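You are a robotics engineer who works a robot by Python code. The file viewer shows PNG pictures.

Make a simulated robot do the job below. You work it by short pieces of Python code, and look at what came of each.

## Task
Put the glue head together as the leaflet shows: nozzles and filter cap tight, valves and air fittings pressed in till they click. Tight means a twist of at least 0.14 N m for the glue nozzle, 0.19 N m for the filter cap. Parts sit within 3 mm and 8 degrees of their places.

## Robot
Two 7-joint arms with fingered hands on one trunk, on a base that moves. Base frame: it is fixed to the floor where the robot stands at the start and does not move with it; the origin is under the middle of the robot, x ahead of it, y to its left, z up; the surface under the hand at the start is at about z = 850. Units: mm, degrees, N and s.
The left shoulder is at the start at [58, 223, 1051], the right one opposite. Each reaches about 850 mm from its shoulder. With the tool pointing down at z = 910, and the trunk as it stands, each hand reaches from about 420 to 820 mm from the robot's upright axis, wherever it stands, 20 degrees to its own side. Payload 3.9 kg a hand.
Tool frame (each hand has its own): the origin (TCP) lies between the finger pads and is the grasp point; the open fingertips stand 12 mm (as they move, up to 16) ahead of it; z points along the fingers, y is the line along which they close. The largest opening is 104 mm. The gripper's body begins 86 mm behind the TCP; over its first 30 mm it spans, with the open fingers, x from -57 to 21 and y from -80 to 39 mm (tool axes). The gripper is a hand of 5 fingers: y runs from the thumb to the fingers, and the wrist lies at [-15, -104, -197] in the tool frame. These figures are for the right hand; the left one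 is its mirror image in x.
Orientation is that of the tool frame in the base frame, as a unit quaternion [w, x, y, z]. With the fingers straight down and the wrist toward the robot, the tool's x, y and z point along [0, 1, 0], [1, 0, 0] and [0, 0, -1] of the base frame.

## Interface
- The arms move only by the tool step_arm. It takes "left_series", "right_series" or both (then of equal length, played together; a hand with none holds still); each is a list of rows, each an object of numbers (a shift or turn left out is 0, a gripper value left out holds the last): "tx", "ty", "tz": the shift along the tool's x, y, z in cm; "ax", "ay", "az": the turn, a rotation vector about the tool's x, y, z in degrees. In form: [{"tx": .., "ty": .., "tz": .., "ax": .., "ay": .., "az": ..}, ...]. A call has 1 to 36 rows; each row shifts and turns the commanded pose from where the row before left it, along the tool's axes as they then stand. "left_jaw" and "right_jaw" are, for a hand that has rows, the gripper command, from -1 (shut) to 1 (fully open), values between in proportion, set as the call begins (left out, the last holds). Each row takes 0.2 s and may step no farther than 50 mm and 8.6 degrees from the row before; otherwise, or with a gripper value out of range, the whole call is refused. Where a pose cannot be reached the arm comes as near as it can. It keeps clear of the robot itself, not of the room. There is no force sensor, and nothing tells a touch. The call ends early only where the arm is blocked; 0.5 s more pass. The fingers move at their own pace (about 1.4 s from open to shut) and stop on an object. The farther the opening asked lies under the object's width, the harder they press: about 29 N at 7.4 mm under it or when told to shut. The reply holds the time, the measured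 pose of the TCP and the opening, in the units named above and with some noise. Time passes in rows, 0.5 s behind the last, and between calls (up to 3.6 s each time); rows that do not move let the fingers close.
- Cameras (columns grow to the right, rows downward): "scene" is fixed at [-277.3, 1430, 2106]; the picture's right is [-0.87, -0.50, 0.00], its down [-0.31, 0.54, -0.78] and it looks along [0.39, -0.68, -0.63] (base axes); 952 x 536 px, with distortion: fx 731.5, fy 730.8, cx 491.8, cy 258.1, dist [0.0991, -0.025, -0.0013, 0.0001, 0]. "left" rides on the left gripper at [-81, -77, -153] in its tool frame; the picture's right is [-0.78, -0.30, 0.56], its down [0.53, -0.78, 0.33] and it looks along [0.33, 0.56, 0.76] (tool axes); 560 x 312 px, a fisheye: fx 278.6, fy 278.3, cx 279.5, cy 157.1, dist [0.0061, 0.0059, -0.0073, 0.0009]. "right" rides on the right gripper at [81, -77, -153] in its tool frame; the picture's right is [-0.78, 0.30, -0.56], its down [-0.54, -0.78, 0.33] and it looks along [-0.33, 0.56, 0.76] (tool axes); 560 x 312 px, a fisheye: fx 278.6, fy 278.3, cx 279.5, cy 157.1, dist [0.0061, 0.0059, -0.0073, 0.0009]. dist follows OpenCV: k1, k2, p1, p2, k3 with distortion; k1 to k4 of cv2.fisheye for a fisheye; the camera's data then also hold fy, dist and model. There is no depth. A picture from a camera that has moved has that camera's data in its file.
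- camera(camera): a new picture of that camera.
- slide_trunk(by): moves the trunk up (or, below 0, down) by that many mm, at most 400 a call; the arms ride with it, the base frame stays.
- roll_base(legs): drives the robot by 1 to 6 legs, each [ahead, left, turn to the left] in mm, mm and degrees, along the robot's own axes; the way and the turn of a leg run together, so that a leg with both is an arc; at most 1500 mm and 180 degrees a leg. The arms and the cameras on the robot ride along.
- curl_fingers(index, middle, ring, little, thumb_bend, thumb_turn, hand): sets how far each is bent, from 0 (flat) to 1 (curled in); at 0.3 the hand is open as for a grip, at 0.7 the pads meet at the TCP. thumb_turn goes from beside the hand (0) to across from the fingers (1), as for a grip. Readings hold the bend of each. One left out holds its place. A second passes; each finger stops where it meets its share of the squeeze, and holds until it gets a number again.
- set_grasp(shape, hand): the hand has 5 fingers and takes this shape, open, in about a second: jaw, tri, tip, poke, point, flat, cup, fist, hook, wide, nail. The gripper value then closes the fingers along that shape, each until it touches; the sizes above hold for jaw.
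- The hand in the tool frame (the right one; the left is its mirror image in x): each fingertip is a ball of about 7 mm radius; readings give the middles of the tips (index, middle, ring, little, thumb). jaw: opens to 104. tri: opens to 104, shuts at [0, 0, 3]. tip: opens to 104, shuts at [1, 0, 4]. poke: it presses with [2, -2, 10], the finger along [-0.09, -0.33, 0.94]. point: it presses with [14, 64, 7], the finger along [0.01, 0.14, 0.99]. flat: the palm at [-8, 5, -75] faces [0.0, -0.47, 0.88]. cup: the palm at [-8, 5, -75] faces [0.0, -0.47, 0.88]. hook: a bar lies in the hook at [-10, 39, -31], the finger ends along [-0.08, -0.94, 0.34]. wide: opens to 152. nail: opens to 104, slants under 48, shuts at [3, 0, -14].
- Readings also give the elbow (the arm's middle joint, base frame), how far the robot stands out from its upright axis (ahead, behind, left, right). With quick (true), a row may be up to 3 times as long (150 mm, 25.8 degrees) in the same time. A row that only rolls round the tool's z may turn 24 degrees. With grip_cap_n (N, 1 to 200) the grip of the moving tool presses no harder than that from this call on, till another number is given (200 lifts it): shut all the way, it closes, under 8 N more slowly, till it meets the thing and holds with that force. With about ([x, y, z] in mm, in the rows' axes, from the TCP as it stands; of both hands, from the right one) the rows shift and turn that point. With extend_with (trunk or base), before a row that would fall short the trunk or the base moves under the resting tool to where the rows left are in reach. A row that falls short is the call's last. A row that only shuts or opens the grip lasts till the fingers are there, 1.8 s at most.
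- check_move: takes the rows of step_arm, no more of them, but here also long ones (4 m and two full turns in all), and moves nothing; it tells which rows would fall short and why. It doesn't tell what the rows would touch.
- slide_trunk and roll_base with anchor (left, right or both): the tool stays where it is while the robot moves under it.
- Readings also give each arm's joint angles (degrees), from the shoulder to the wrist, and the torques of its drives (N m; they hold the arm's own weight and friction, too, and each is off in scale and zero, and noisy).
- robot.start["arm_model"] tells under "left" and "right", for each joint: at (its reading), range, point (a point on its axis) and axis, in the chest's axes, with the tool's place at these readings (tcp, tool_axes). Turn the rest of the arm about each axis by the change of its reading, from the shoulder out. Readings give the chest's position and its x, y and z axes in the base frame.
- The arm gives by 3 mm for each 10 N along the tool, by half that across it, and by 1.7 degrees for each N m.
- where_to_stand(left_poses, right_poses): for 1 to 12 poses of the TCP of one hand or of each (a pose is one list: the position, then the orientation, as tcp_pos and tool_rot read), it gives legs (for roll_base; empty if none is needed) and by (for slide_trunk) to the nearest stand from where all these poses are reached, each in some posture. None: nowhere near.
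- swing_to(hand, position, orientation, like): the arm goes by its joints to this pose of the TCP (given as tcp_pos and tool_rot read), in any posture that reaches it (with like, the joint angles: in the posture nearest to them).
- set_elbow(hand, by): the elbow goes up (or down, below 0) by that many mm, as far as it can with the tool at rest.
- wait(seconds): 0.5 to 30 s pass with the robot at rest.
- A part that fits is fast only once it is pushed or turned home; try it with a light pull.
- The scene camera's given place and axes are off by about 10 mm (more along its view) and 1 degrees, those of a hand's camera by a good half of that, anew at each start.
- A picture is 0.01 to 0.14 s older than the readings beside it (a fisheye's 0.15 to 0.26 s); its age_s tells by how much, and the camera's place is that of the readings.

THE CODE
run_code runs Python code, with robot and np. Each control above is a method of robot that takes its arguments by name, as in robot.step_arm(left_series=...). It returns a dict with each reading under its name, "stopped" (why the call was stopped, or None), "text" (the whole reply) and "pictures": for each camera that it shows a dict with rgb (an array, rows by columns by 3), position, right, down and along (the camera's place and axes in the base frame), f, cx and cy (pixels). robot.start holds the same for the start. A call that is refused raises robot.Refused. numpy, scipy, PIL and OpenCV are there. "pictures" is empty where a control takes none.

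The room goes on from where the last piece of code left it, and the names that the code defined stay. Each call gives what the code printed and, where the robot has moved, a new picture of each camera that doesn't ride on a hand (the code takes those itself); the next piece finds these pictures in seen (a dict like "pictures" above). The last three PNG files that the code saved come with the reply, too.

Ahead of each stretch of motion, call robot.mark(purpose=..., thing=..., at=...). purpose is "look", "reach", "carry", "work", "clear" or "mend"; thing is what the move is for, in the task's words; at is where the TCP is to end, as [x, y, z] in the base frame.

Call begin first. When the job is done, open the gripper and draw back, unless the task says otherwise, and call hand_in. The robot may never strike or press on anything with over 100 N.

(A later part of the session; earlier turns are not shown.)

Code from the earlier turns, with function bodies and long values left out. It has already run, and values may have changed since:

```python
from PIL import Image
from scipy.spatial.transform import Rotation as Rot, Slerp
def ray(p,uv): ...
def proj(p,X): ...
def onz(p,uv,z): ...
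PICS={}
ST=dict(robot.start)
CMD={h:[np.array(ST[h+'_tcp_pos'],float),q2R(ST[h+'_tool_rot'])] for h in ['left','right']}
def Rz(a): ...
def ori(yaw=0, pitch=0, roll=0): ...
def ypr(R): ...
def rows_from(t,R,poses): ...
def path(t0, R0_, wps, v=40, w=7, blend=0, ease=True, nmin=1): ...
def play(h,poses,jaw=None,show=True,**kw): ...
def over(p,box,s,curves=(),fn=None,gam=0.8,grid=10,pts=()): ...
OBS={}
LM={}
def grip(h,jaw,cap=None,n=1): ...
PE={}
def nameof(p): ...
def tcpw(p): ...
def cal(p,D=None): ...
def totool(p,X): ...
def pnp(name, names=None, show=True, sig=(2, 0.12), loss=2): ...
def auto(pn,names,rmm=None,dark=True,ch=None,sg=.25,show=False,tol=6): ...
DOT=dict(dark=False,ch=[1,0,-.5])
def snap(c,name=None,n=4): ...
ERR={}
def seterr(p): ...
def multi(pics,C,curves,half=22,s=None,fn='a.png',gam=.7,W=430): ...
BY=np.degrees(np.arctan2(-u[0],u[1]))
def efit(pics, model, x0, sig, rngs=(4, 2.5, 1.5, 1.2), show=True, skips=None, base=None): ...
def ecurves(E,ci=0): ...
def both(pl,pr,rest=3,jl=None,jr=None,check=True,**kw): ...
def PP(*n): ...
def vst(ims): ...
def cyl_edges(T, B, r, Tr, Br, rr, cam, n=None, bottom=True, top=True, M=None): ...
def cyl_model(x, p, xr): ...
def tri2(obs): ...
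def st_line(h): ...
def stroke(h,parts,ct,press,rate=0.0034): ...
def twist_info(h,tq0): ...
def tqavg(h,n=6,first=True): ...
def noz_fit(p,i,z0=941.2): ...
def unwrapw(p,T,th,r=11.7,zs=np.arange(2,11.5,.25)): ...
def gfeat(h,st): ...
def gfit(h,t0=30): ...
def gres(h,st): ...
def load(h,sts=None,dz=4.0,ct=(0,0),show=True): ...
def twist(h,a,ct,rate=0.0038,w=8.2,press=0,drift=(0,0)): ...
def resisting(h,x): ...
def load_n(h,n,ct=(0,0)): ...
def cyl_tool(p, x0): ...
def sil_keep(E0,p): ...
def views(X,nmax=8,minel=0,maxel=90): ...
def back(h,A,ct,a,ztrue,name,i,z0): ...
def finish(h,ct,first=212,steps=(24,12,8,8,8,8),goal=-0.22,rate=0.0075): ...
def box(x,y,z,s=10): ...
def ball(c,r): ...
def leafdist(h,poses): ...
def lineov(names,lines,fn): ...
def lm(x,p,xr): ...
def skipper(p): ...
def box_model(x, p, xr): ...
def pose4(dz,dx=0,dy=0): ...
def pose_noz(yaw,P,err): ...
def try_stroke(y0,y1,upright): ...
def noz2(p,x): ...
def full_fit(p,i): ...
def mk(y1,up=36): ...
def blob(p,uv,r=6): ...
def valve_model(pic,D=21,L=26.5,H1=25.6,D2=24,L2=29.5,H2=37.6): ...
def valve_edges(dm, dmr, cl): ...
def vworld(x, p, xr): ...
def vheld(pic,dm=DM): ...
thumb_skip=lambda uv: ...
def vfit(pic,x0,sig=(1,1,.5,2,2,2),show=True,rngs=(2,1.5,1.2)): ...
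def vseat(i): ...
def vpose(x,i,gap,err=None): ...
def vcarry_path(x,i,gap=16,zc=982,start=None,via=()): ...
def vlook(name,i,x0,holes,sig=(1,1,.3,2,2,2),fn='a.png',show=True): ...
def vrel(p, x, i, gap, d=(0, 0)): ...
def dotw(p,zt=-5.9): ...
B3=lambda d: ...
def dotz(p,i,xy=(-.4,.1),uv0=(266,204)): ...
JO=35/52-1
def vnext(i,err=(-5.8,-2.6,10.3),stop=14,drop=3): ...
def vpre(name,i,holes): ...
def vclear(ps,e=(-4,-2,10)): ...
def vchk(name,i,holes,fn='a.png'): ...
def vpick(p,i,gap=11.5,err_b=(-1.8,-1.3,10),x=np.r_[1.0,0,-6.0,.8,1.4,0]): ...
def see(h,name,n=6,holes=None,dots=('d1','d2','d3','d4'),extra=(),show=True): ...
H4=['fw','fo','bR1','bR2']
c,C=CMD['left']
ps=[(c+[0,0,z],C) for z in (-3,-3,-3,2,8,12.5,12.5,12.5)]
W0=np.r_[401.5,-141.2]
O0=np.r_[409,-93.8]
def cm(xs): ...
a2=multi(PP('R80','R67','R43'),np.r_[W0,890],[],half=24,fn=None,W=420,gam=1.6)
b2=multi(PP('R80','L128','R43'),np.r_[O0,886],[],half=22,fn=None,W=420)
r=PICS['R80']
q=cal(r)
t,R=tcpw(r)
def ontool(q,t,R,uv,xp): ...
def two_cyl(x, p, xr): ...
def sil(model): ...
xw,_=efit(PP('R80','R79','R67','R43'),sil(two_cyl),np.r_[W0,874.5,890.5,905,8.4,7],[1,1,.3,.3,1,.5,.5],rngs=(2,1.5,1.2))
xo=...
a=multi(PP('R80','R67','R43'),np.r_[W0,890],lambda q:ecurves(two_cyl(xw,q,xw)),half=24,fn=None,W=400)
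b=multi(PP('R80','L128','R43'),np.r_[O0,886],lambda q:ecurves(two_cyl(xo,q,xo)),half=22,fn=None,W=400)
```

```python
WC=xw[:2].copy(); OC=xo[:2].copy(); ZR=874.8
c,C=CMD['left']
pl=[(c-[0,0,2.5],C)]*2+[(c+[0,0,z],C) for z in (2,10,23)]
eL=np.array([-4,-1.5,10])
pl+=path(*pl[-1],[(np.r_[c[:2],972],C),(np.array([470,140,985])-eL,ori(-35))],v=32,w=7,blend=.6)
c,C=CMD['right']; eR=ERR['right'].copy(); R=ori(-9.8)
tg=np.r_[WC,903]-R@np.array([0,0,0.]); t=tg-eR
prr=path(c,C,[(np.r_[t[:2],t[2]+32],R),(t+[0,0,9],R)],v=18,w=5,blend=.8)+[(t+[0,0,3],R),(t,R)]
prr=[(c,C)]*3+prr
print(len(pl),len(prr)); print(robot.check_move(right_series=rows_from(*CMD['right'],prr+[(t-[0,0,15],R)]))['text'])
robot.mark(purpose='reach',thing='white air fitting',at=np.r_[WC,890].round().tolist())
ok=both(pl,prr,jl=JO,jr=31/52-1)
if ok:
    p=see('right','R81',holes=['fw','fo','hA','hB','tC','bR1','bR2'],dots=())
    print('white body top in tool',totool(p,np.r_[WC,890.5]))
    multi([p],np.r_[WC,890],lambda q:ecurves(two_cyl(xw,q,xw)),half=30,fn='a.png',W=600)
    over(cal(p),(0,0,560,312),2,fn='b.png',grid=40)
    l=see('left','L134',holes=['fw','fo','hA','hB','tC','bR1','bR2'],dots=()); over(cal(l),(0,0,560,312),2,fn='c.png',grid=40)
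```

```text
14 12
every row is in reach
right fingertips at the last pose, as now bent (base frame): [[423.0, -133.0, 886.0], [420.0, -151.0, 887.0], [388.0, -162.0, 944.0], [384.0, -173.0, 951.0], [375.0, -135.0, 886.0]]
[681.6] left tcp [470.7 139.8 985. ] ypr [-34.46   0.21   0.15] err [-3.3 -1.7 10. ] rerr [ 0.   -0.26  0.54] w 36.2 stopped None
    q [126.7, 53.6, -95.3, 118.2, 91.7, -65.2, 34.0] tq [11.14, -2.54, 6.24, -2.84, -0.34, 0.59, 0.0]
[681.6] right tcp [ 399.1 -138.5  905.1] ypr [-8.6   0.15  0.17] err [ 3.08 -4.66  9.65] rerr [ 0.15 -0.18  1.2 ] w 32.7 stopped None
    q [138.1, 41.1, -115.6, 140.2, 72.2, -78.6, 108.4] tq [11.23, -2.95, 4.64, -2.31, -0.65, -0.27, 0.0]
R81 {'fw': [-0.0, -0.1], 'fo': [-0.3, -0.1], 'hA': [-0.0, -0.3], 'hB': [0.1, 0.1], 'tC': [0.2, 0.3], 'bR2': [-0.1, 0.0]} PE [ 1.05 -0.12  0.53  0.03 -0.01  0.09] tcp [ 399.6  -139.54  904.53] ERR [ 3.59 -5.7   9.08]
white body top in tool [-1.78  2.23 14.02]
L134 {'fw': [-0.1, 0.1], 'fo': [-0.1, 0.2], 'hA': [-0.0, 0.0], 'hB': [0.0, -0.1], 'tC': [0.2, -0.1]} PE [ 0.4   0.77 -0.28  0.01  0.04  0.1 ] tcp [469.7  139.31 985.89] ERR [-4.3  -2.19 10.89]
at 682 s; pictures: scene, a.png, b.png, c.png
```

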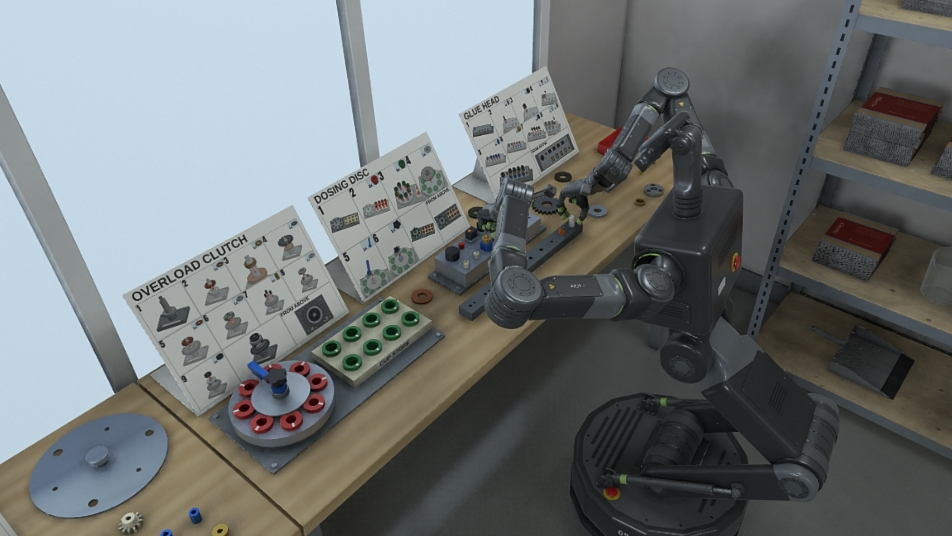

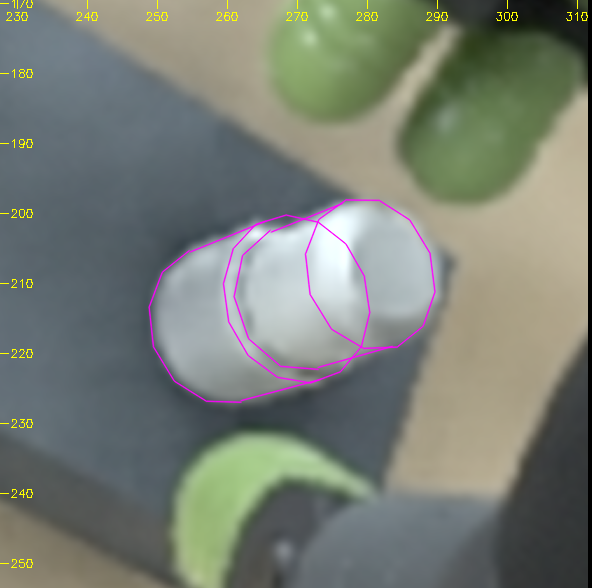

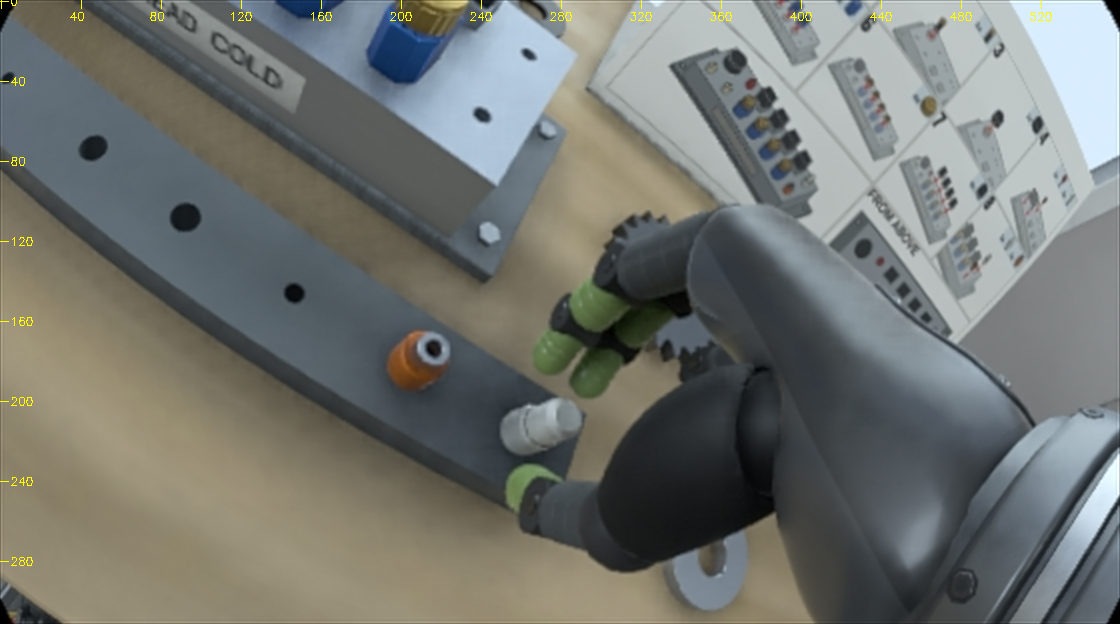

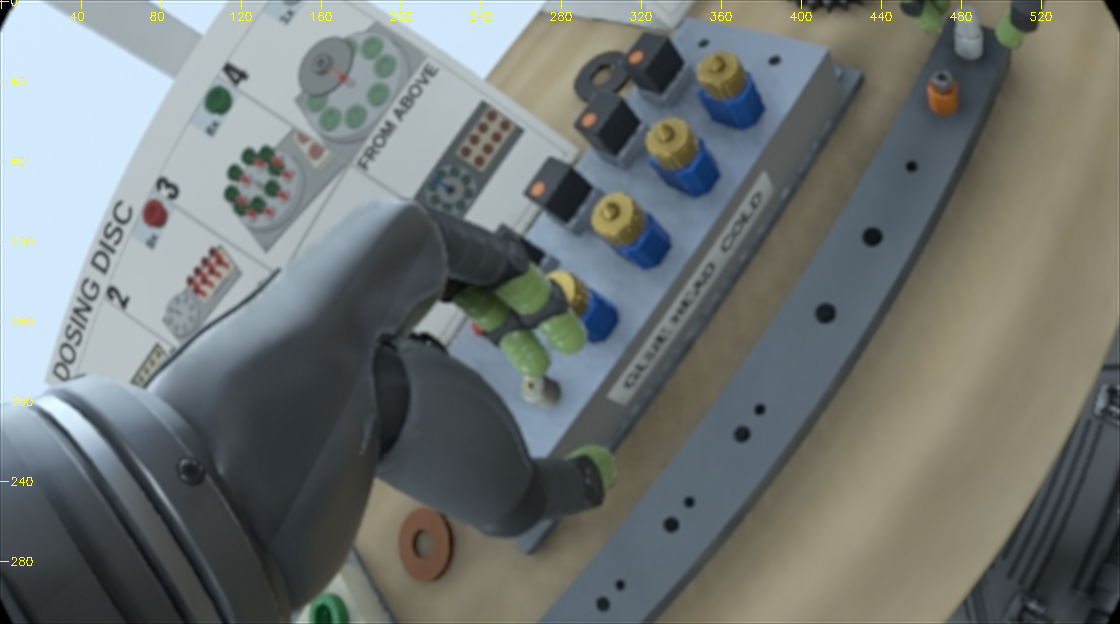

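```python
HR=['fw','fo','hA','hB','tC','bR1','bR2']
t,R=tcpw(p); c,C=CMD['right']; cn=c+(np.r_[WC,890.2]-t)
ps=path(c,C,[(np.r_[cn[:2],c[2]-6],C),(cn,C)],v=6,blend=.5); play('right',ps+[ps[-1]]*2,show=False)
p=see('right','R82',holes=HR,dots=()); print('white body top in tool',totool(p,np.r_[WC,890.5])); load('right')
multi([p],np.r_[WC,890],lambda q:ecurves(two_cyl(xw,q,xw)),half=30,fn='a.png',W=600)
```

```text
R82 {'fw': [-0.0, -0.2], 'fo': [-0.3, -0.1], 'hA': [0.0, -0.2], 'hB': [0.1, 0.0], 'tC': [0.2, 0.5], 'bR2': [-0.1, -0.0]} PE [ 0.91 -0.55 -0.87  0.01 -0.04  0.17] tcp [ 401.45 -141.42  889.45] ERR [ 3.45 -5.57  8.33]
white body top in tool [-0.1   0.15 -1.05]
   t 682.8 yaw -9 F_tool [ 0.  -0.1  0.3] Mz -0.01 +- 0.054 thumb [-0.1, -23.4, 2.7]
at 683 s; pictures: scene, a.png
```

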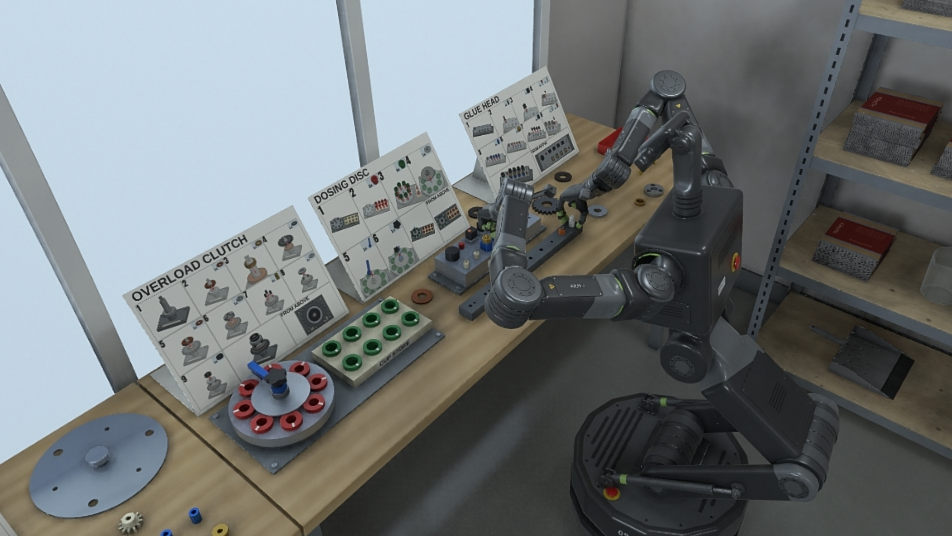

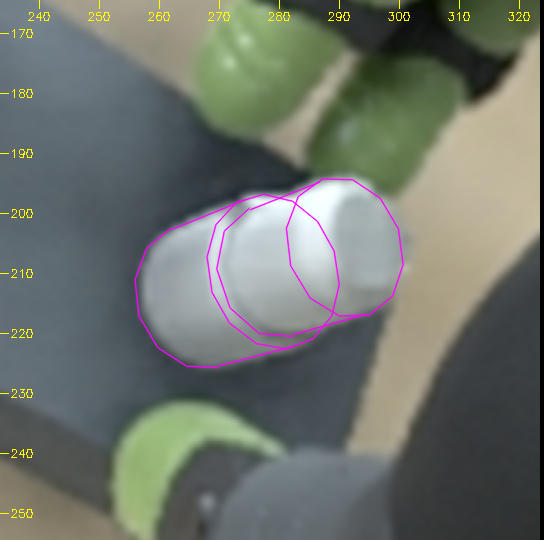

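```python
grip('right',5/52-1,cap=13,n=1)
p=see('right','R83',holes=HR,dots=()); print('white body top in tool',totool(p,np.r_[WC,890.5])); load('right')
multi([p],np.r_[WC,890],lambda q:ecurves(two_cyl(xw,q,xw)),half=30,fn='a.png',W=600)
l=see('left','L135',holes=HR,dots=(),show=False); over(cal(l),(440,0,530,60),10,fn='b.png')
```

```text
[684.2] grip right 13.2 [[8.0, 13.0, 4.0], [-8.4, 12.6, 3.3], [0.5, -11.3, 1.9]] None
R83 {'fw': [0.0, -0.3], 'fo': [-0.3, -0.1], 'hA': [0.0, -0.2], 'hB': [0.1, 0.1], 'tC': [0.3, 0.4], 'bR2': [-0.2, -0.0]} PE [ 0.77 -0.43 -0.82  0.   -0.05  0.18] tcp [ 401.2  -141.37  889.67] ERR [ 3.2  -5.52  8.55]
white body top in tool [-0.11  0.41 -0.83]
   t 684.2 yaw -9 F_tool [0.2 1.1 0.8] Mz -0.005 +- 0.054 thumb [0.5, -11.3, 1.9]
at 684 s; pictures: scene, a.png, b.png
```

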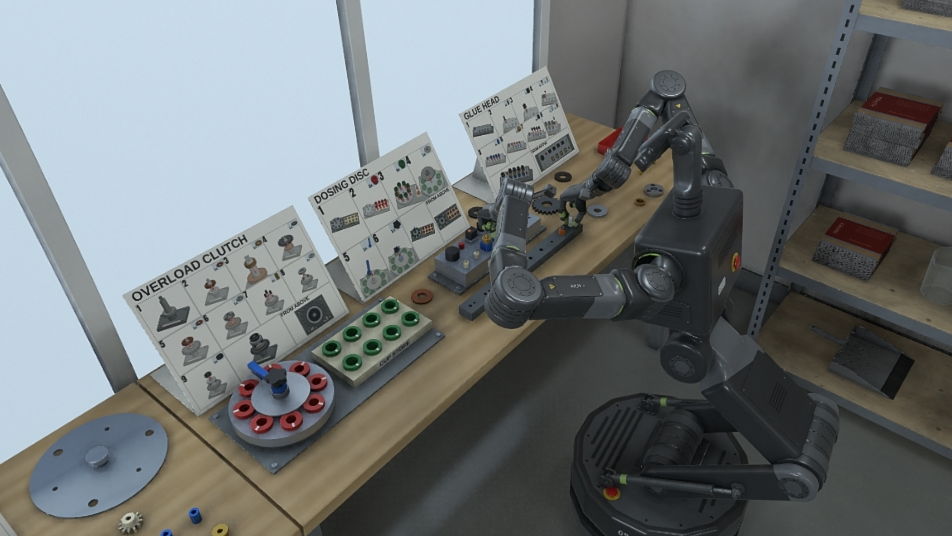

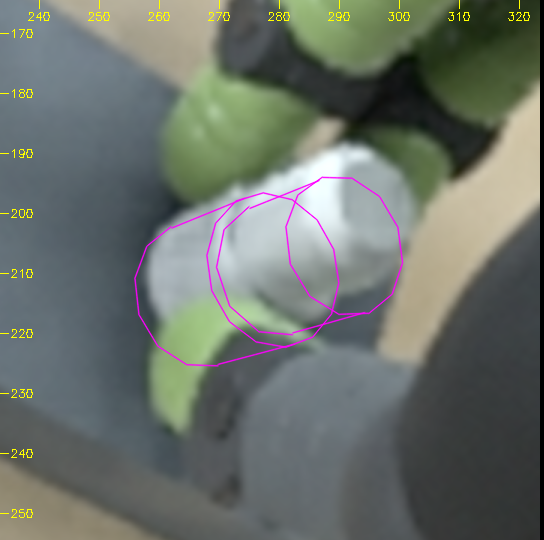

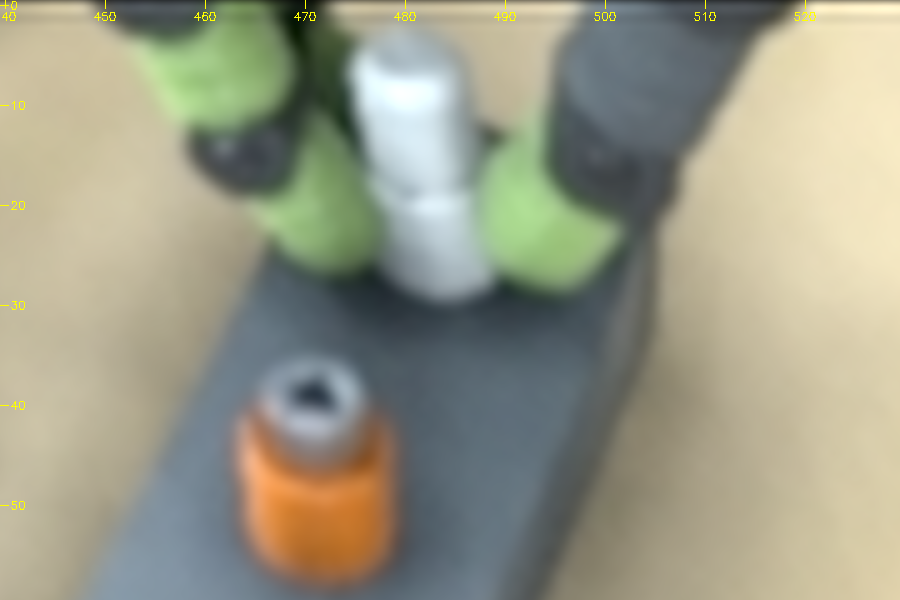

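```python
robot.mark(purpose='carry',thing='white air fitting',at=[560,-89,919])
c,C=CMD['right']; ps=[(c+[0,0,z],C) for z in (3,8,15,21,23)]
play('right',ps+[ps[-1]]*3,show=False); st_line('right')
p=see('right','R84',holes=HR,dots=()); load('right')
l=see('left','L136',holes=HR,dots=(),show=False)
over(cal(p),(235,170,325,250),10,fn='a.png'); over(cal(l),(440,0,530,60),10,fn='b.png')
s=snap('scene','S26',n=8); qs=cal(s); uv=proj(qs,np.r_[WC,905])[0]; over(qs,(uv[0]-22,uv[1]-20,uv[0]+22,uv[1]+20),18,fn='c.png')
```

```text
[685.9] yaw -10 lag 1.20 err [ 3.3 -4.6  8.8] w 13.2 tips [[8.0, 13.0, 2.9], [-10.2, 12.3, 2.8], [-0.5, -11.6, 2.5]] tq [11.18, -2.94, 4.8, -2.52, -0.64, -0.17, 0.03] None
R84 {'fw': [-0.0, -0.1], 'fo': [-0.2, -0.1], 'hA': [0.0, -0.3], 'hB': [0.1, 0.1], 'tC': [0.2, 0.4], 'bR1': [0.0, -0.1], 'bR2': [-0.2, 0.0]} PE [ 1.21 -1.18 -0.21  0.03 -0.02  0.07] tcp [ 402.21 -142.05  912.53] ERR [ 4.21 -6.2   8.42]
   t 685.9 yaw -9 F_tool [ 0.3 -0.   0.3] Mz 0.026 +- 0.054 thumb [-0.5, -11.6, 2.5]
at 686 s; pictures: scene, a.png, b.png, c.png
```

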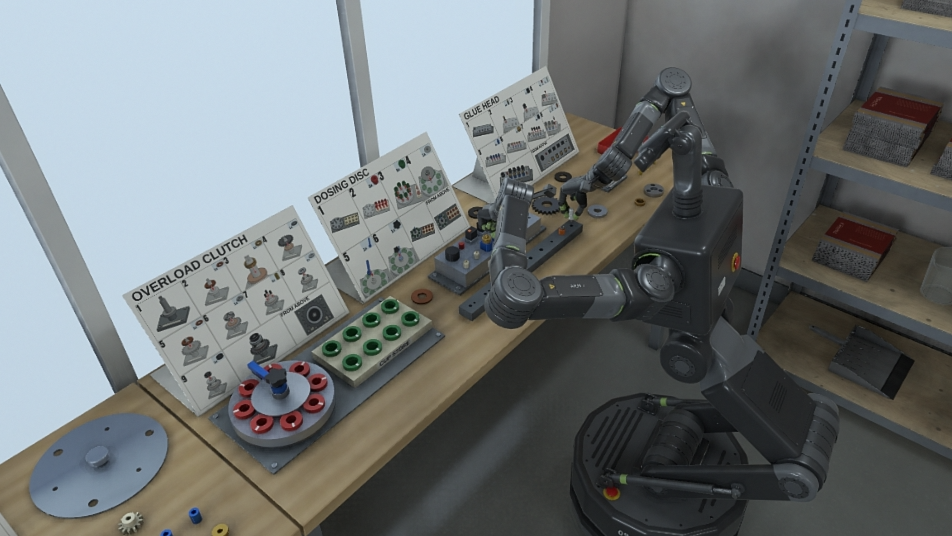

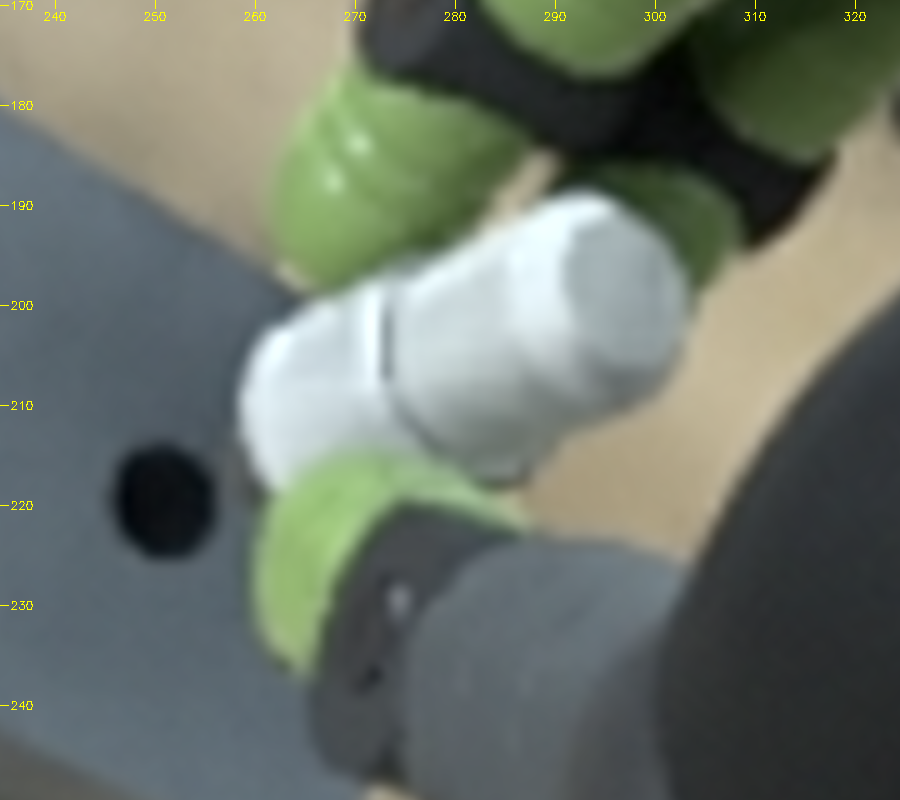

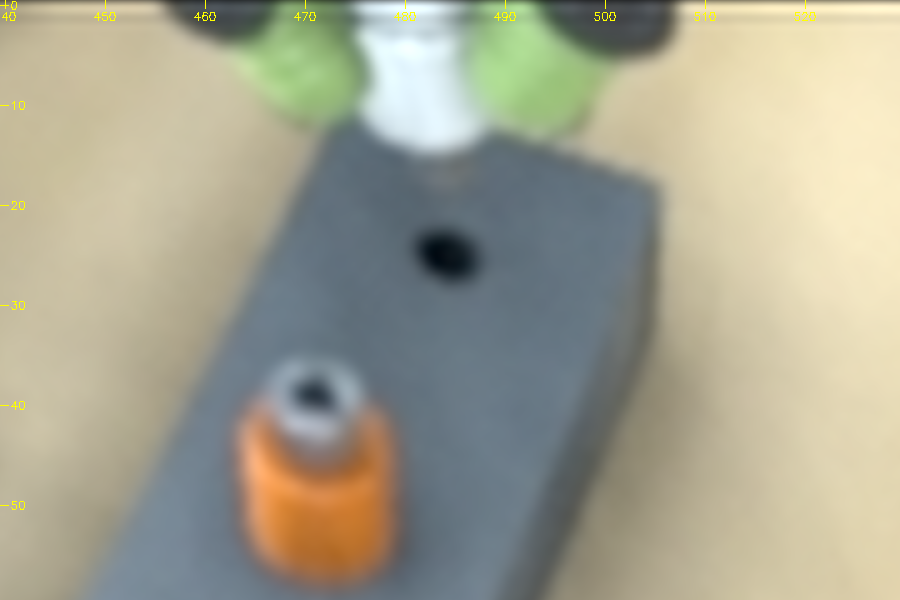

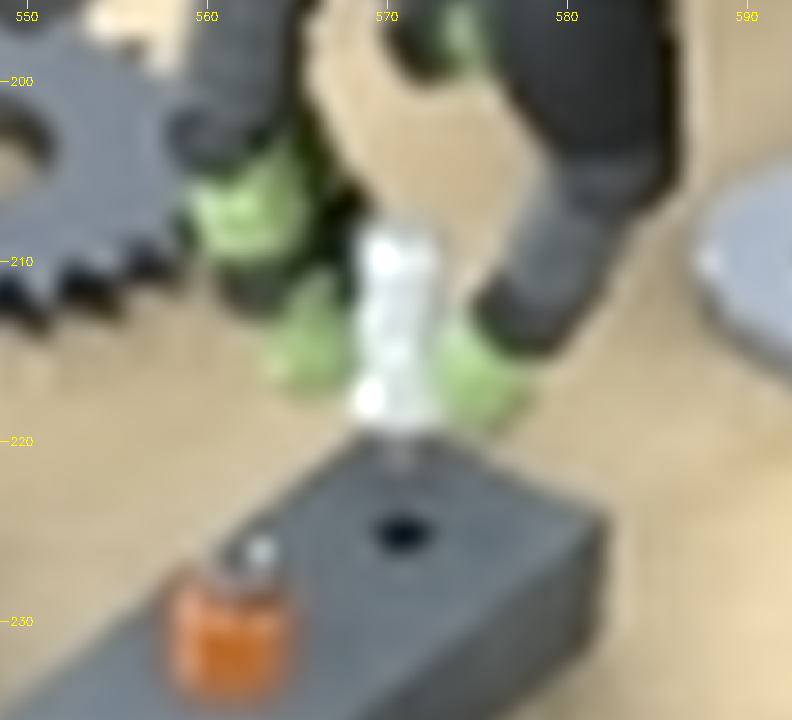

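```python
def fheld(pic,dm):
    t,R=tcpw(pic); H1,H2,r1,r2=dm
    def pts(x):
        ax=Rot.from_rotvec(np.radians([x[3],x[4],0])).apply([0,0,1.]); o=x[:3]; return t+R@(o-ax*H2),t+R@o,t+R@(o+ax*H1),R@ax
    def m(x,p,xr):
        T,M,B,_=pts(x); Tr,Mr,Br,_=pts(xr)
        return cyl_edges(M,B,r1,Mr,Br,r1,p['position'])+cyl_edges(T,M,r2,Tr,Mr,r2,p['position'])
    return m,pts
def ffit(pic,dm,x0,sig=(1,1,.3,3,3),others=(),rngs=(2,1.5,1.2),show=True):
    m,pts=fheld(pic,dm); skipR=lambda uv:(uv[:,1]>212.5)&(uv[:,0]>258)&(uv[:,0]<279)
    x,n=efit([pic]+list(others),sil(m),x0,sig,rngs=rngs,skips=[skipR if ST['right_width']<20 and nameof(pic) not in FREE else None]+[None]*len(others),show=show); return x,m,pts
FREE={'R81','R82'}
DW=np.r_[15.9,13.3,8.45,7.2]
p2=PICS['R82']; x2,m2,_=ffit(p2,DW,np.r_[totool(p2,np.r_[WC,890.5]),0,0]); print('plumb ref',totool(p2,np.r_[WC,890.5]))
p=PICS['R84']; l=PICS['L136']
x,m,pts=ffit(p,DW,np.r_[-.8,2.2,-.8,3,0],rngs=(3,2,1.5,1.2))
xb,m,pts=ffit(p,DW,x,others=[l],sig=(1,1,1,3,3))
T,M,B,ax=pts(x); stem=[(np.array([B,B+ax*6,B+ax*12]),1)]
a=over(cal(p2),(245,175,315,240),8,curves=ecurves(m2(x2,cal(p2),x2))); b=over(cal(p),(245,175,315,240),8,curves=ecurves(m(x,cal(p),x))+stem)
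Image.fromarray(np.hstack([a,b])).save('a.png')
c1=over(cal(l),(465,0,505,35),14,curves=ecurves(m(x,cal(l),x))+stem); c2=over(cal(PICS['S26']),(555,200,585,230),16,curves=ecurves(m(x,cal(PICS['S26']),x))+stem)
Image.fromarray(vst([c1,c2])).save('b.png')
hw=onz(cal(p),blob(p,(250.8,219.7),7),874.5)[0]; print('rack hole',hw,'left',onz(cal(l),blob(l,(484.3,25),5),874.5)[0],WC); LM['fr1']=hw
```

```text
fit [-0.22  0.21 -1.24 -1.56 -2.23] n 41 inl 37
plumb ref [-0.1   0.15 -1.05]
fit [-1.16  3.63 -0.86  5.46 -0.82] n 15 inl 14
fit [-0.78  3.34 -1.59  5.91 -1.14] n 21 inl 19
rack hole [ 401.85 -142.13  874.5 ] left [ 401.6  -141.99  874.5 ] [ 401.59 -141.55]
at 686 s; pictures: a.png, b.png
```

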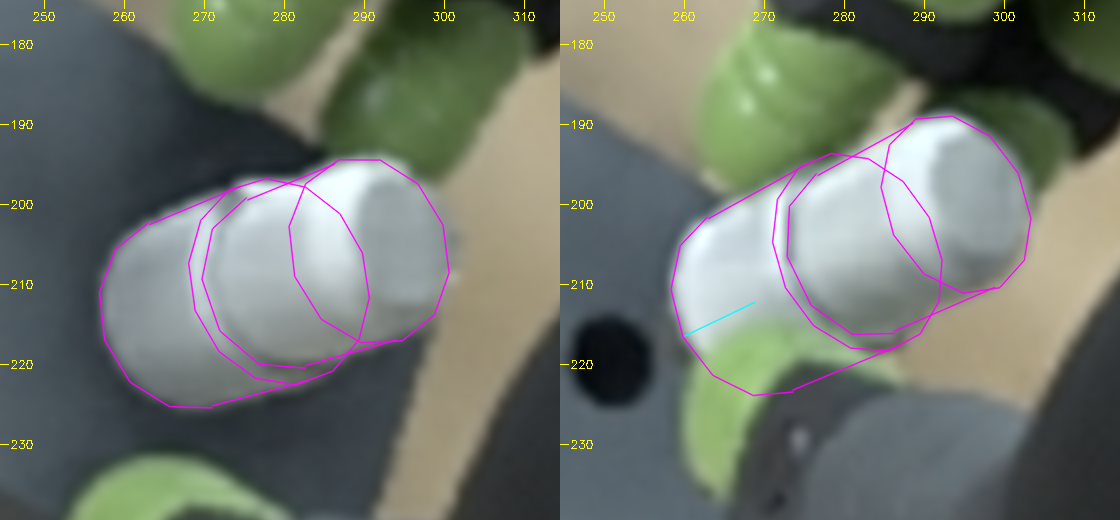

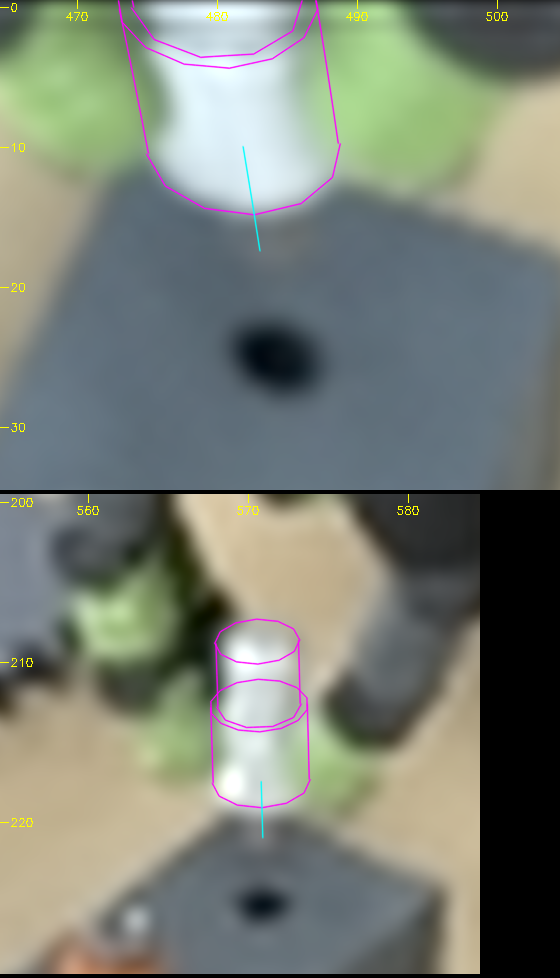

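```python
XF=np.r_[-.8,3.4,-1.0,6.3,-.5]
def fpose(x,P,gap,dm,yaw=-9.,err=np.zeros(3)):
    Q=Rot.from_rotvec(np.radians([x[3],x[4],0])).as_matrix(); R=ori(yaw)@Q.T; b=x[:3]+Q[:,2]*dm[0]
    return np.array(P)+[0,0,gap]-R@b-err,R
t,R=fpose(XF,LM['fw'],18.5,DW,err=np.array([3,-4.5,8.3])); R=Rz(-1.1)@R; print(t,ypr(R))
c,C=CMD['right']; z=952-8.3; u=(t-c)*[1,1,0]; u/=np.linalg.norm(u)
ps=path(c,C,[(np.r_[c[:2],z]+u*35,C),(np.r_[t[:2],z]-u*6,R),(t+[0,0,4],R)],v=30,w=5,blend=.8)+[(t,R)]
for a,b in ps: print((a+[3,-5,8.3]).round(0),ypr(b).round(1))
print(leafdist('right',ps)); rr=robot.check_move(right_series=rows_from(*CMD['right'],ps+[(t-[0,0,32],R)]))['text']; print(rr)
HB=['fo','hA','hB','tC','bR1','bR2','fr1']
if rr.startswith('every'):
    play('right',ps+[ps[-1]]*3)
    p=see('right','R85',holes=['fw']+HB,dots=()); l=see('left','L137',holes=['fo','hA','hB','tC','fr1'],dots=())
    x,m,pts=ffit(p,DW,XF); T,M,B,ax=pts(XF); print('bottom',B3([0,0,0])+Rz(-BY)@(B-LM['fw']),'tip',Rz(-BY)@(B+ax*12-LM['fw']),'ax',np.degrees(Rz(-BY)@ax))
    stem=[(np.array([B,B+ax*6,B+ax*12]),1)]
    over(cal(p),(235,170,325,250),10,curves=ecurves(m(XF,cal(p),XF))+stem,fn='a.png'); over(cal(l),(325,0,385,45),14,curves=ecurves(m(XF,cal(l),XF))+stem,fn='b.png')
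    over(cal(p),(0,0,560,312),2,fn='c.png',grid=40)
```

```text
[554.55 -82.72 928.13] [-10.13   6.3    0.5 ]
[ 411. -138.  924.] [-9.8 -0.   0. ]
[ 429. -131.  944.] [-9.8 -0.   0. ]
[ 453. -123.  952.] [-9.8  1.   0.1]
[ 480. -114.  952.] [-9.9  2.4  0.2]
[ 506. -105.  952.] [-10.    3.9   0.3]
[533. -96. 952.] [-10.1   5.3   0.4]
[553. -89. 949.] [-10.1   6.3   0.5]
[558. -88. 940.] [-10.1   6.3   0.5]
[558. -88. 936.] [-10.1   6.3   0.5]
{'fingers': (76.6, 8, 1), 'body': (111.2, 8, 1), 'wrist': (219.8, 8, 1), 'cam': (241.7, 8, 0)}
every row is in reach
right fingertips at the last pose, as now bent (base frame): [[571.0, -79.0, 905.0], [567.0, -96.0, 904.0], [541.0, -108.0, 970.0], [537.0, -120.0, 975.0], [546.0, -84.0, 903.0]]
[688.4] right tcp [556.  -85.4 937.7] ypr [-9.07  6.69  0.78] err [ 1.45 -2.68  9.57] rerr [ 0.2  -0.43  1.09] w 13.2 stopped None
    q [132.7, 26.9, -115.1, 108.8, 69.6, -71.2, 95.7] tq [15.15, -0.2, 5.69, -3.26, -0.74, -0.08, -0.04]
few landmarks ['fw']
R85 {'fw': [-0.0, -0.0]} PE [ 0.8   1.22 -0.26  0.   -0.    0.  ] tcp [556.4  -85.55 936.35] ERR [ 1.85 -2.84  8.23]
L137 lm ['fo', 'hA', 'hB', 'tC', 'fr1'] PE [ 1.03 -1.16  0.63 -0.02  0.02  0.06] tcp [470.22 138.55 985.65] ERR [-3.78 -2.95 10.65]
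fit [-1.32  3.57 -1.01  7.02 -1.69] n 16 inl 15
bottom [-1.31  1.51 18.44] tip [-1.24  1.55  6.44] ax [  0.34   0.21 -57.29]
at 688 s; pictures: scene, a.png, b.png, c.png
```

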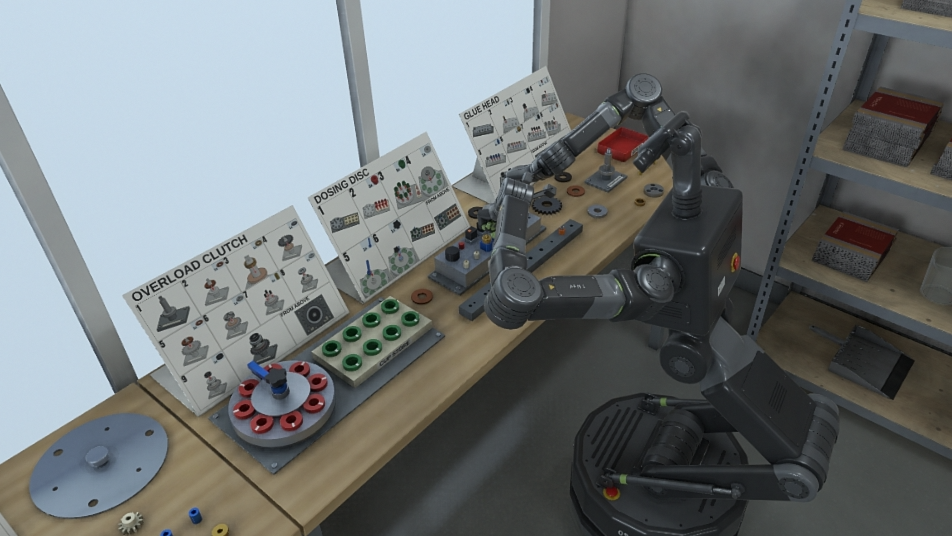

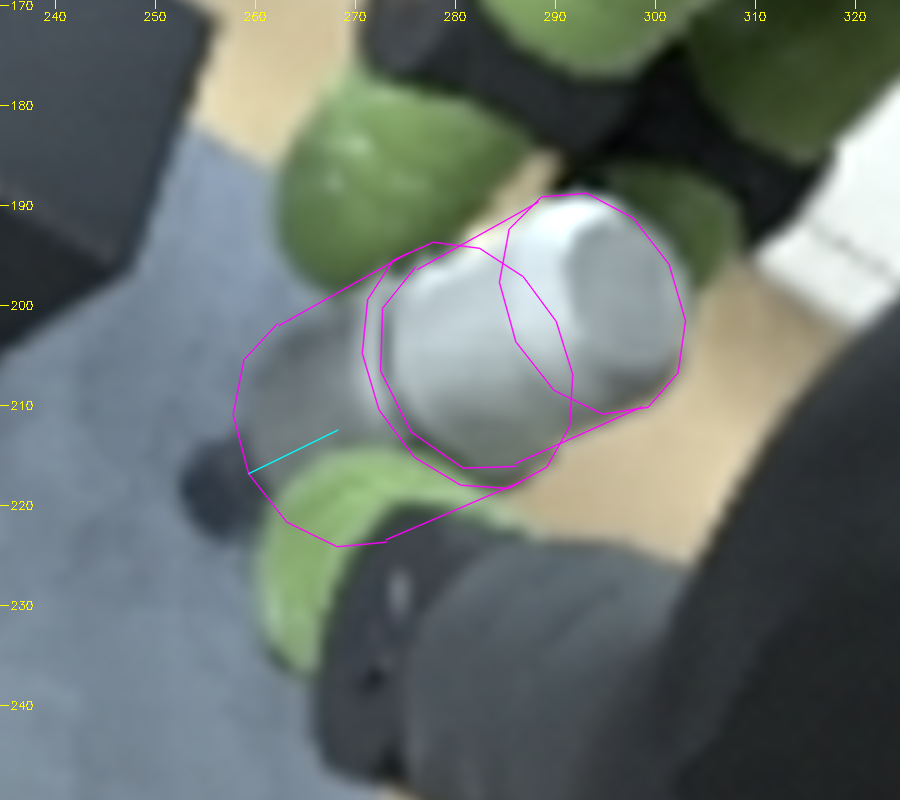

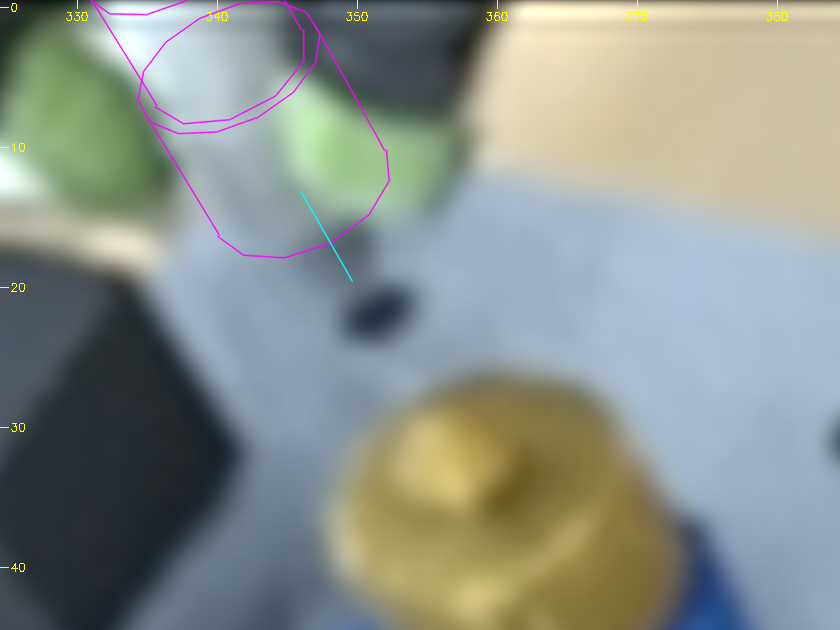

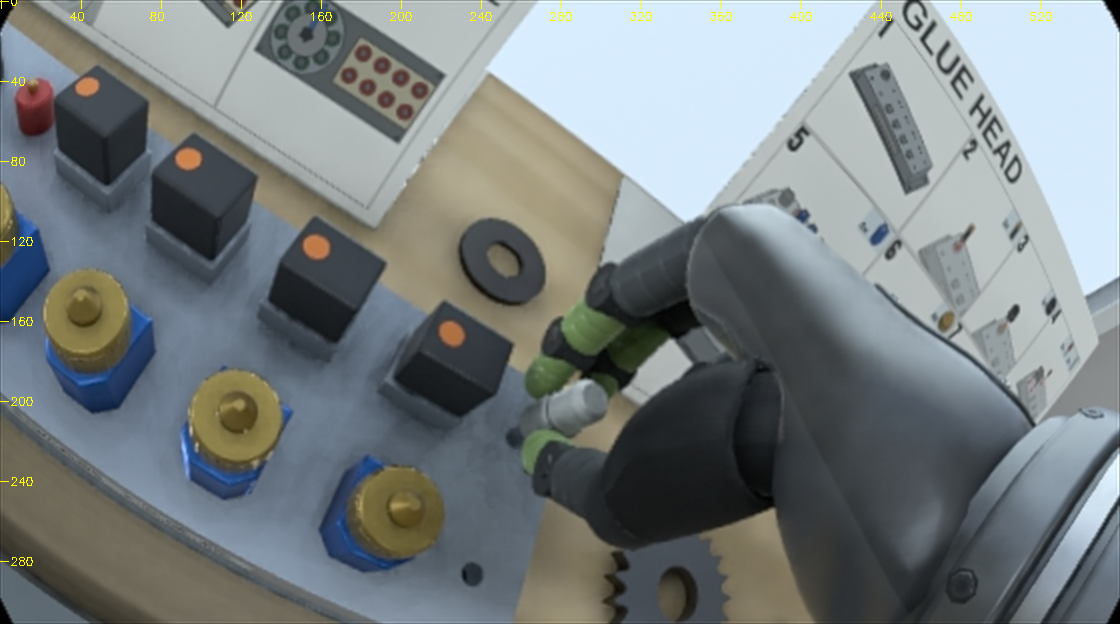

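```python
def dot_obs(pn,i):
    pp=PICS[pn]; q=cal(pp); X0=LM[f'va{i+1}']+B3([-.4,.1,38.2]); uv=proj(q,X0)[0]; D=np.linalg.norm(X0-q['position']); rr=4.5*278.6/D+1.6
    if not(8<uv[0]<552 and 8<uv[1]<304): return None
    b=blob(pp,uv,rr+1,False,DOT['ch'],2); b=blob(pp,b,rr,False,DOT['ch'],3)
    return b if np.linalg.norm(b-uv)<3 else None
for i,pns in ((0,['L116','L123','L128']),(1,['L122','L124','L128','L134','L137']),(2,['L127','L129','L128','L134','L137']),(3,['L133','L134','L137'])):
    o=[(PICS[n],dot_obs(n,i)) for n in pns]; o=[a for a in o if a[1] is not None]; X,e=tri2(o); print(i,len(o),Rz(-BY)@(X-LM[f'va{i+1}']),e); LM[f'de{i+1}']=X
```

```text
0 3 [-0.67 -0.41 39.23] [[-0.5, 0.0], [0.1, -0.3], [0.3, 0.3]]
1 4 [-0.3   0.49 38.67] [[-0.2, 0.1], [0.2, 0.3], [0.0, -0.0], [-0.2, -0.2]]
2 3 [-0.11 -0.53 38.17] [[-0.0, -0.0], [0.1, 0.0], [-0.1, -0.0]]
3 3 [-0.09 -0.64 38.14] [[-0.0, -0.0], [0.0, 0.0], [-0.0, -0.0]]
at 688 s; pictures: none, as the robot has not moved
```

```python
LM['de1']=LM['va1']+B3([-.4,-.1,38.4]); LM['de2']=LM['va2']+B3([-.3,.3,38.4])
def seeR(name,force=('fo',),p=None):
    p=snap('right',name,6) if p is None else p
    for k in [k for k in OBS if k[0]==name]: del OBS[k]
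    auto(name,list(force)); auto(name,[f'de{i}' for i in (1,2,3,4)],**DOT); pnp(name,show=False); seterr(p); q=cal(p)
    print(name,{l:(proj(q,LM[l])[0]-OBS[(n_,l)][0]).round(1).tolist() for (n_,l) in OBS if n_==name},'PE',PE[name],'tcp',tcpw(p)[0],'ERR',ERR['right']); return p
p=seeR('R85',p=PICS['R85']); l=PICS['L137']
def fshow(p,l,x,dm,hole,sl=12,boxl=(325,0,385,45)):
    m,pts=fheld(p,dm); T,M,B,ax=pts(x); print('bottom',Rz(-BY)@(B-LM[hole]),'tip',Rz(-BY)@(B+ax*sl-LM[hole]),'ax',np.degrees(Rz(-BY)@ax)[:2])
    th=np.linspace(0,2*np.pi,25); circ=np.c_[np.cos(th),np.sin(th),0*th]
    cur=lambda q:ecurves(m(x,q,x))+[(np.array([B,B+ax*sl]),1),(B+ax*sl+3.3*circ,1),(LM[hole]+4*circ,2)]
    a=over(cal(p),(240,180,312,236),10,curves=cur(cal(p))); ims=[a]
    if l is not None:
        w=boxl[2]-boxl[0]; ims=[np.hstack([a,over(cal(p),(240,180,290,236),10)]),np.hstack([over(cal(l),boxl,600//w,curves=cur(cal(l))),over(cal(l),boxl,600//w)])]
    Image.fromarray(vst(ims)).save('a.png')
XF=np.r_[-1.15,3.5,-1.0,6.5,-1.0]
fshow(p,l,XF,DW,'fw',boxl=(330,0,370,30)); print(proj(cal(l),LM['fw']),blob(l,(351.5,21.8),4))
```

```text
R85 {'fo': [-0.3, -0.1], 'de1': [-0.3, -0.1], 'de2': [0.1, 0.2], 'de3': [0.2, -0.1], 'de4': [0.1, 0.1]} PE [ 0.63  1.29  0.35  0.15 -0.06  0.01] tcp [556.23 -85.48 936.96] ERR [ 1.69 -2.76  8.84]
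bottom [-1.43  1.11 19.06] tip [-1.4   1.08  7.06] ax [ 0.18 -0.14]
[[351.47  21.97]] [350.97  21.19]
at 688 s; pictures: a.png
```

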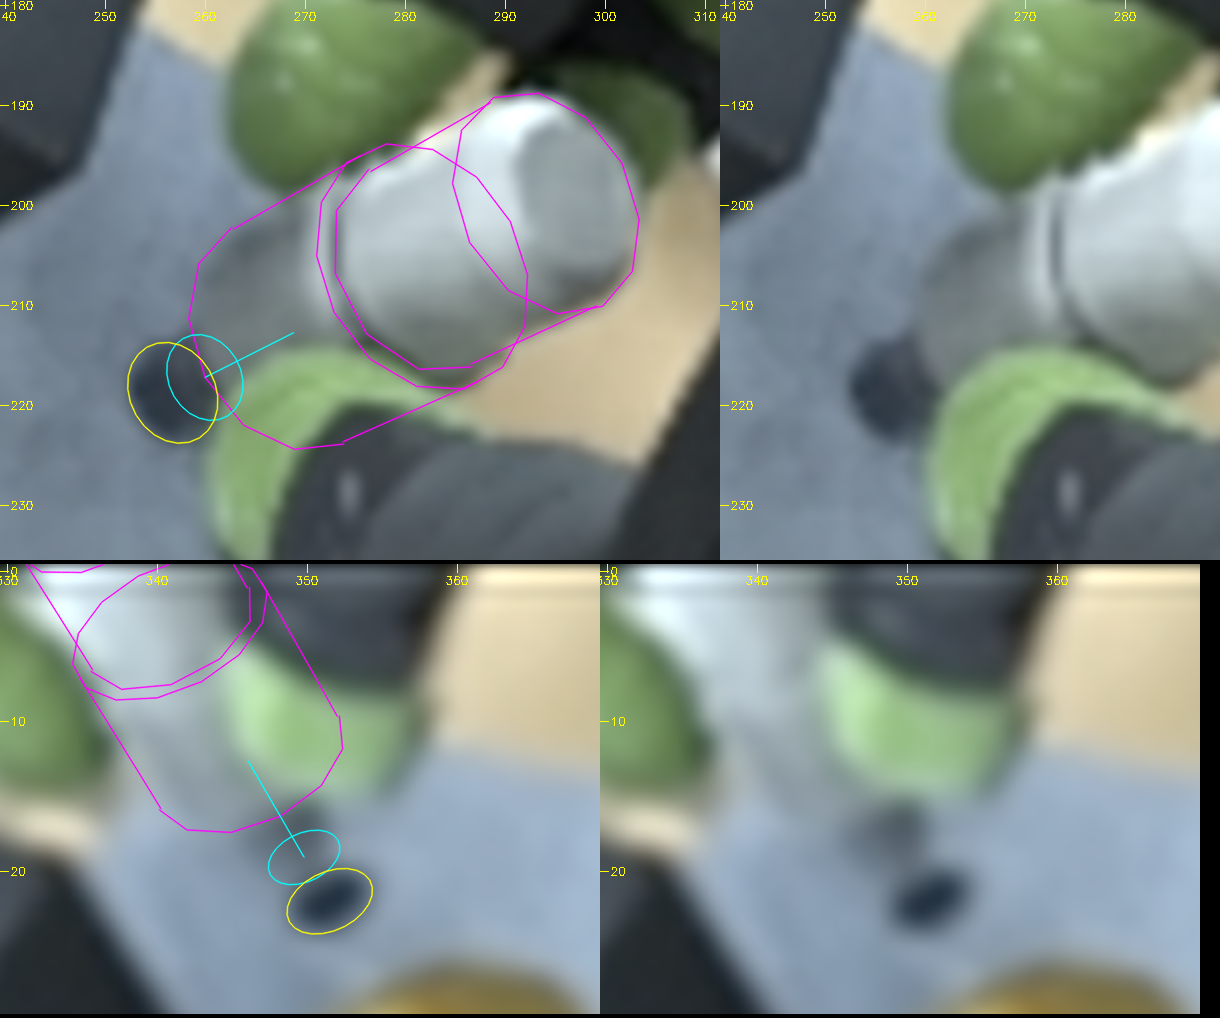

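```python
c,C=CMD['right']; ps=[(c+B3([1.5,-1.2,-z]),C) for z in (2.5,6)]
play('right',ps+[ps[-1]]*2,show=False)
p=seeR('R86'); l=see('left','L138',holes=['fo','hA','hB','tC','fr1'],dots=(),show=False); x,_,_=ffit(p,DW,XF); load('right')
fshow(p,l,XF,DW,'fw',sl=11,boxl=(330,0,370,30))
```

```text
R86 {'fo': [-0.3, -0.1], 'de1': [-0.3, -0.1], 'de2': [0.1, 0.2], 'de3': [0.2, -0.1], 'de4': [0.1, -0.0]} PE [ 0.61  0.4  -1.02  0.11 -0.05  0.01] tcp [557.59 -85.95 930.83] ERR [ 1.75 -1.81  8.71]
fit [-1.46  3.69 -0.98  6.63 -2.15] n 16 inl 14
   t 689.3 yaw -9 F_tool [-0.1 -0.4 -0.1] Mz -0.033 +- 0.06 thumb [-0.5, -11.6, 2.5]
bottom [-0.04  0.86 12.93] tip [-0.02  0.84  1.93] ax [ 0.11 -0.14]
at 689 s; pictures: scene, a.png
```

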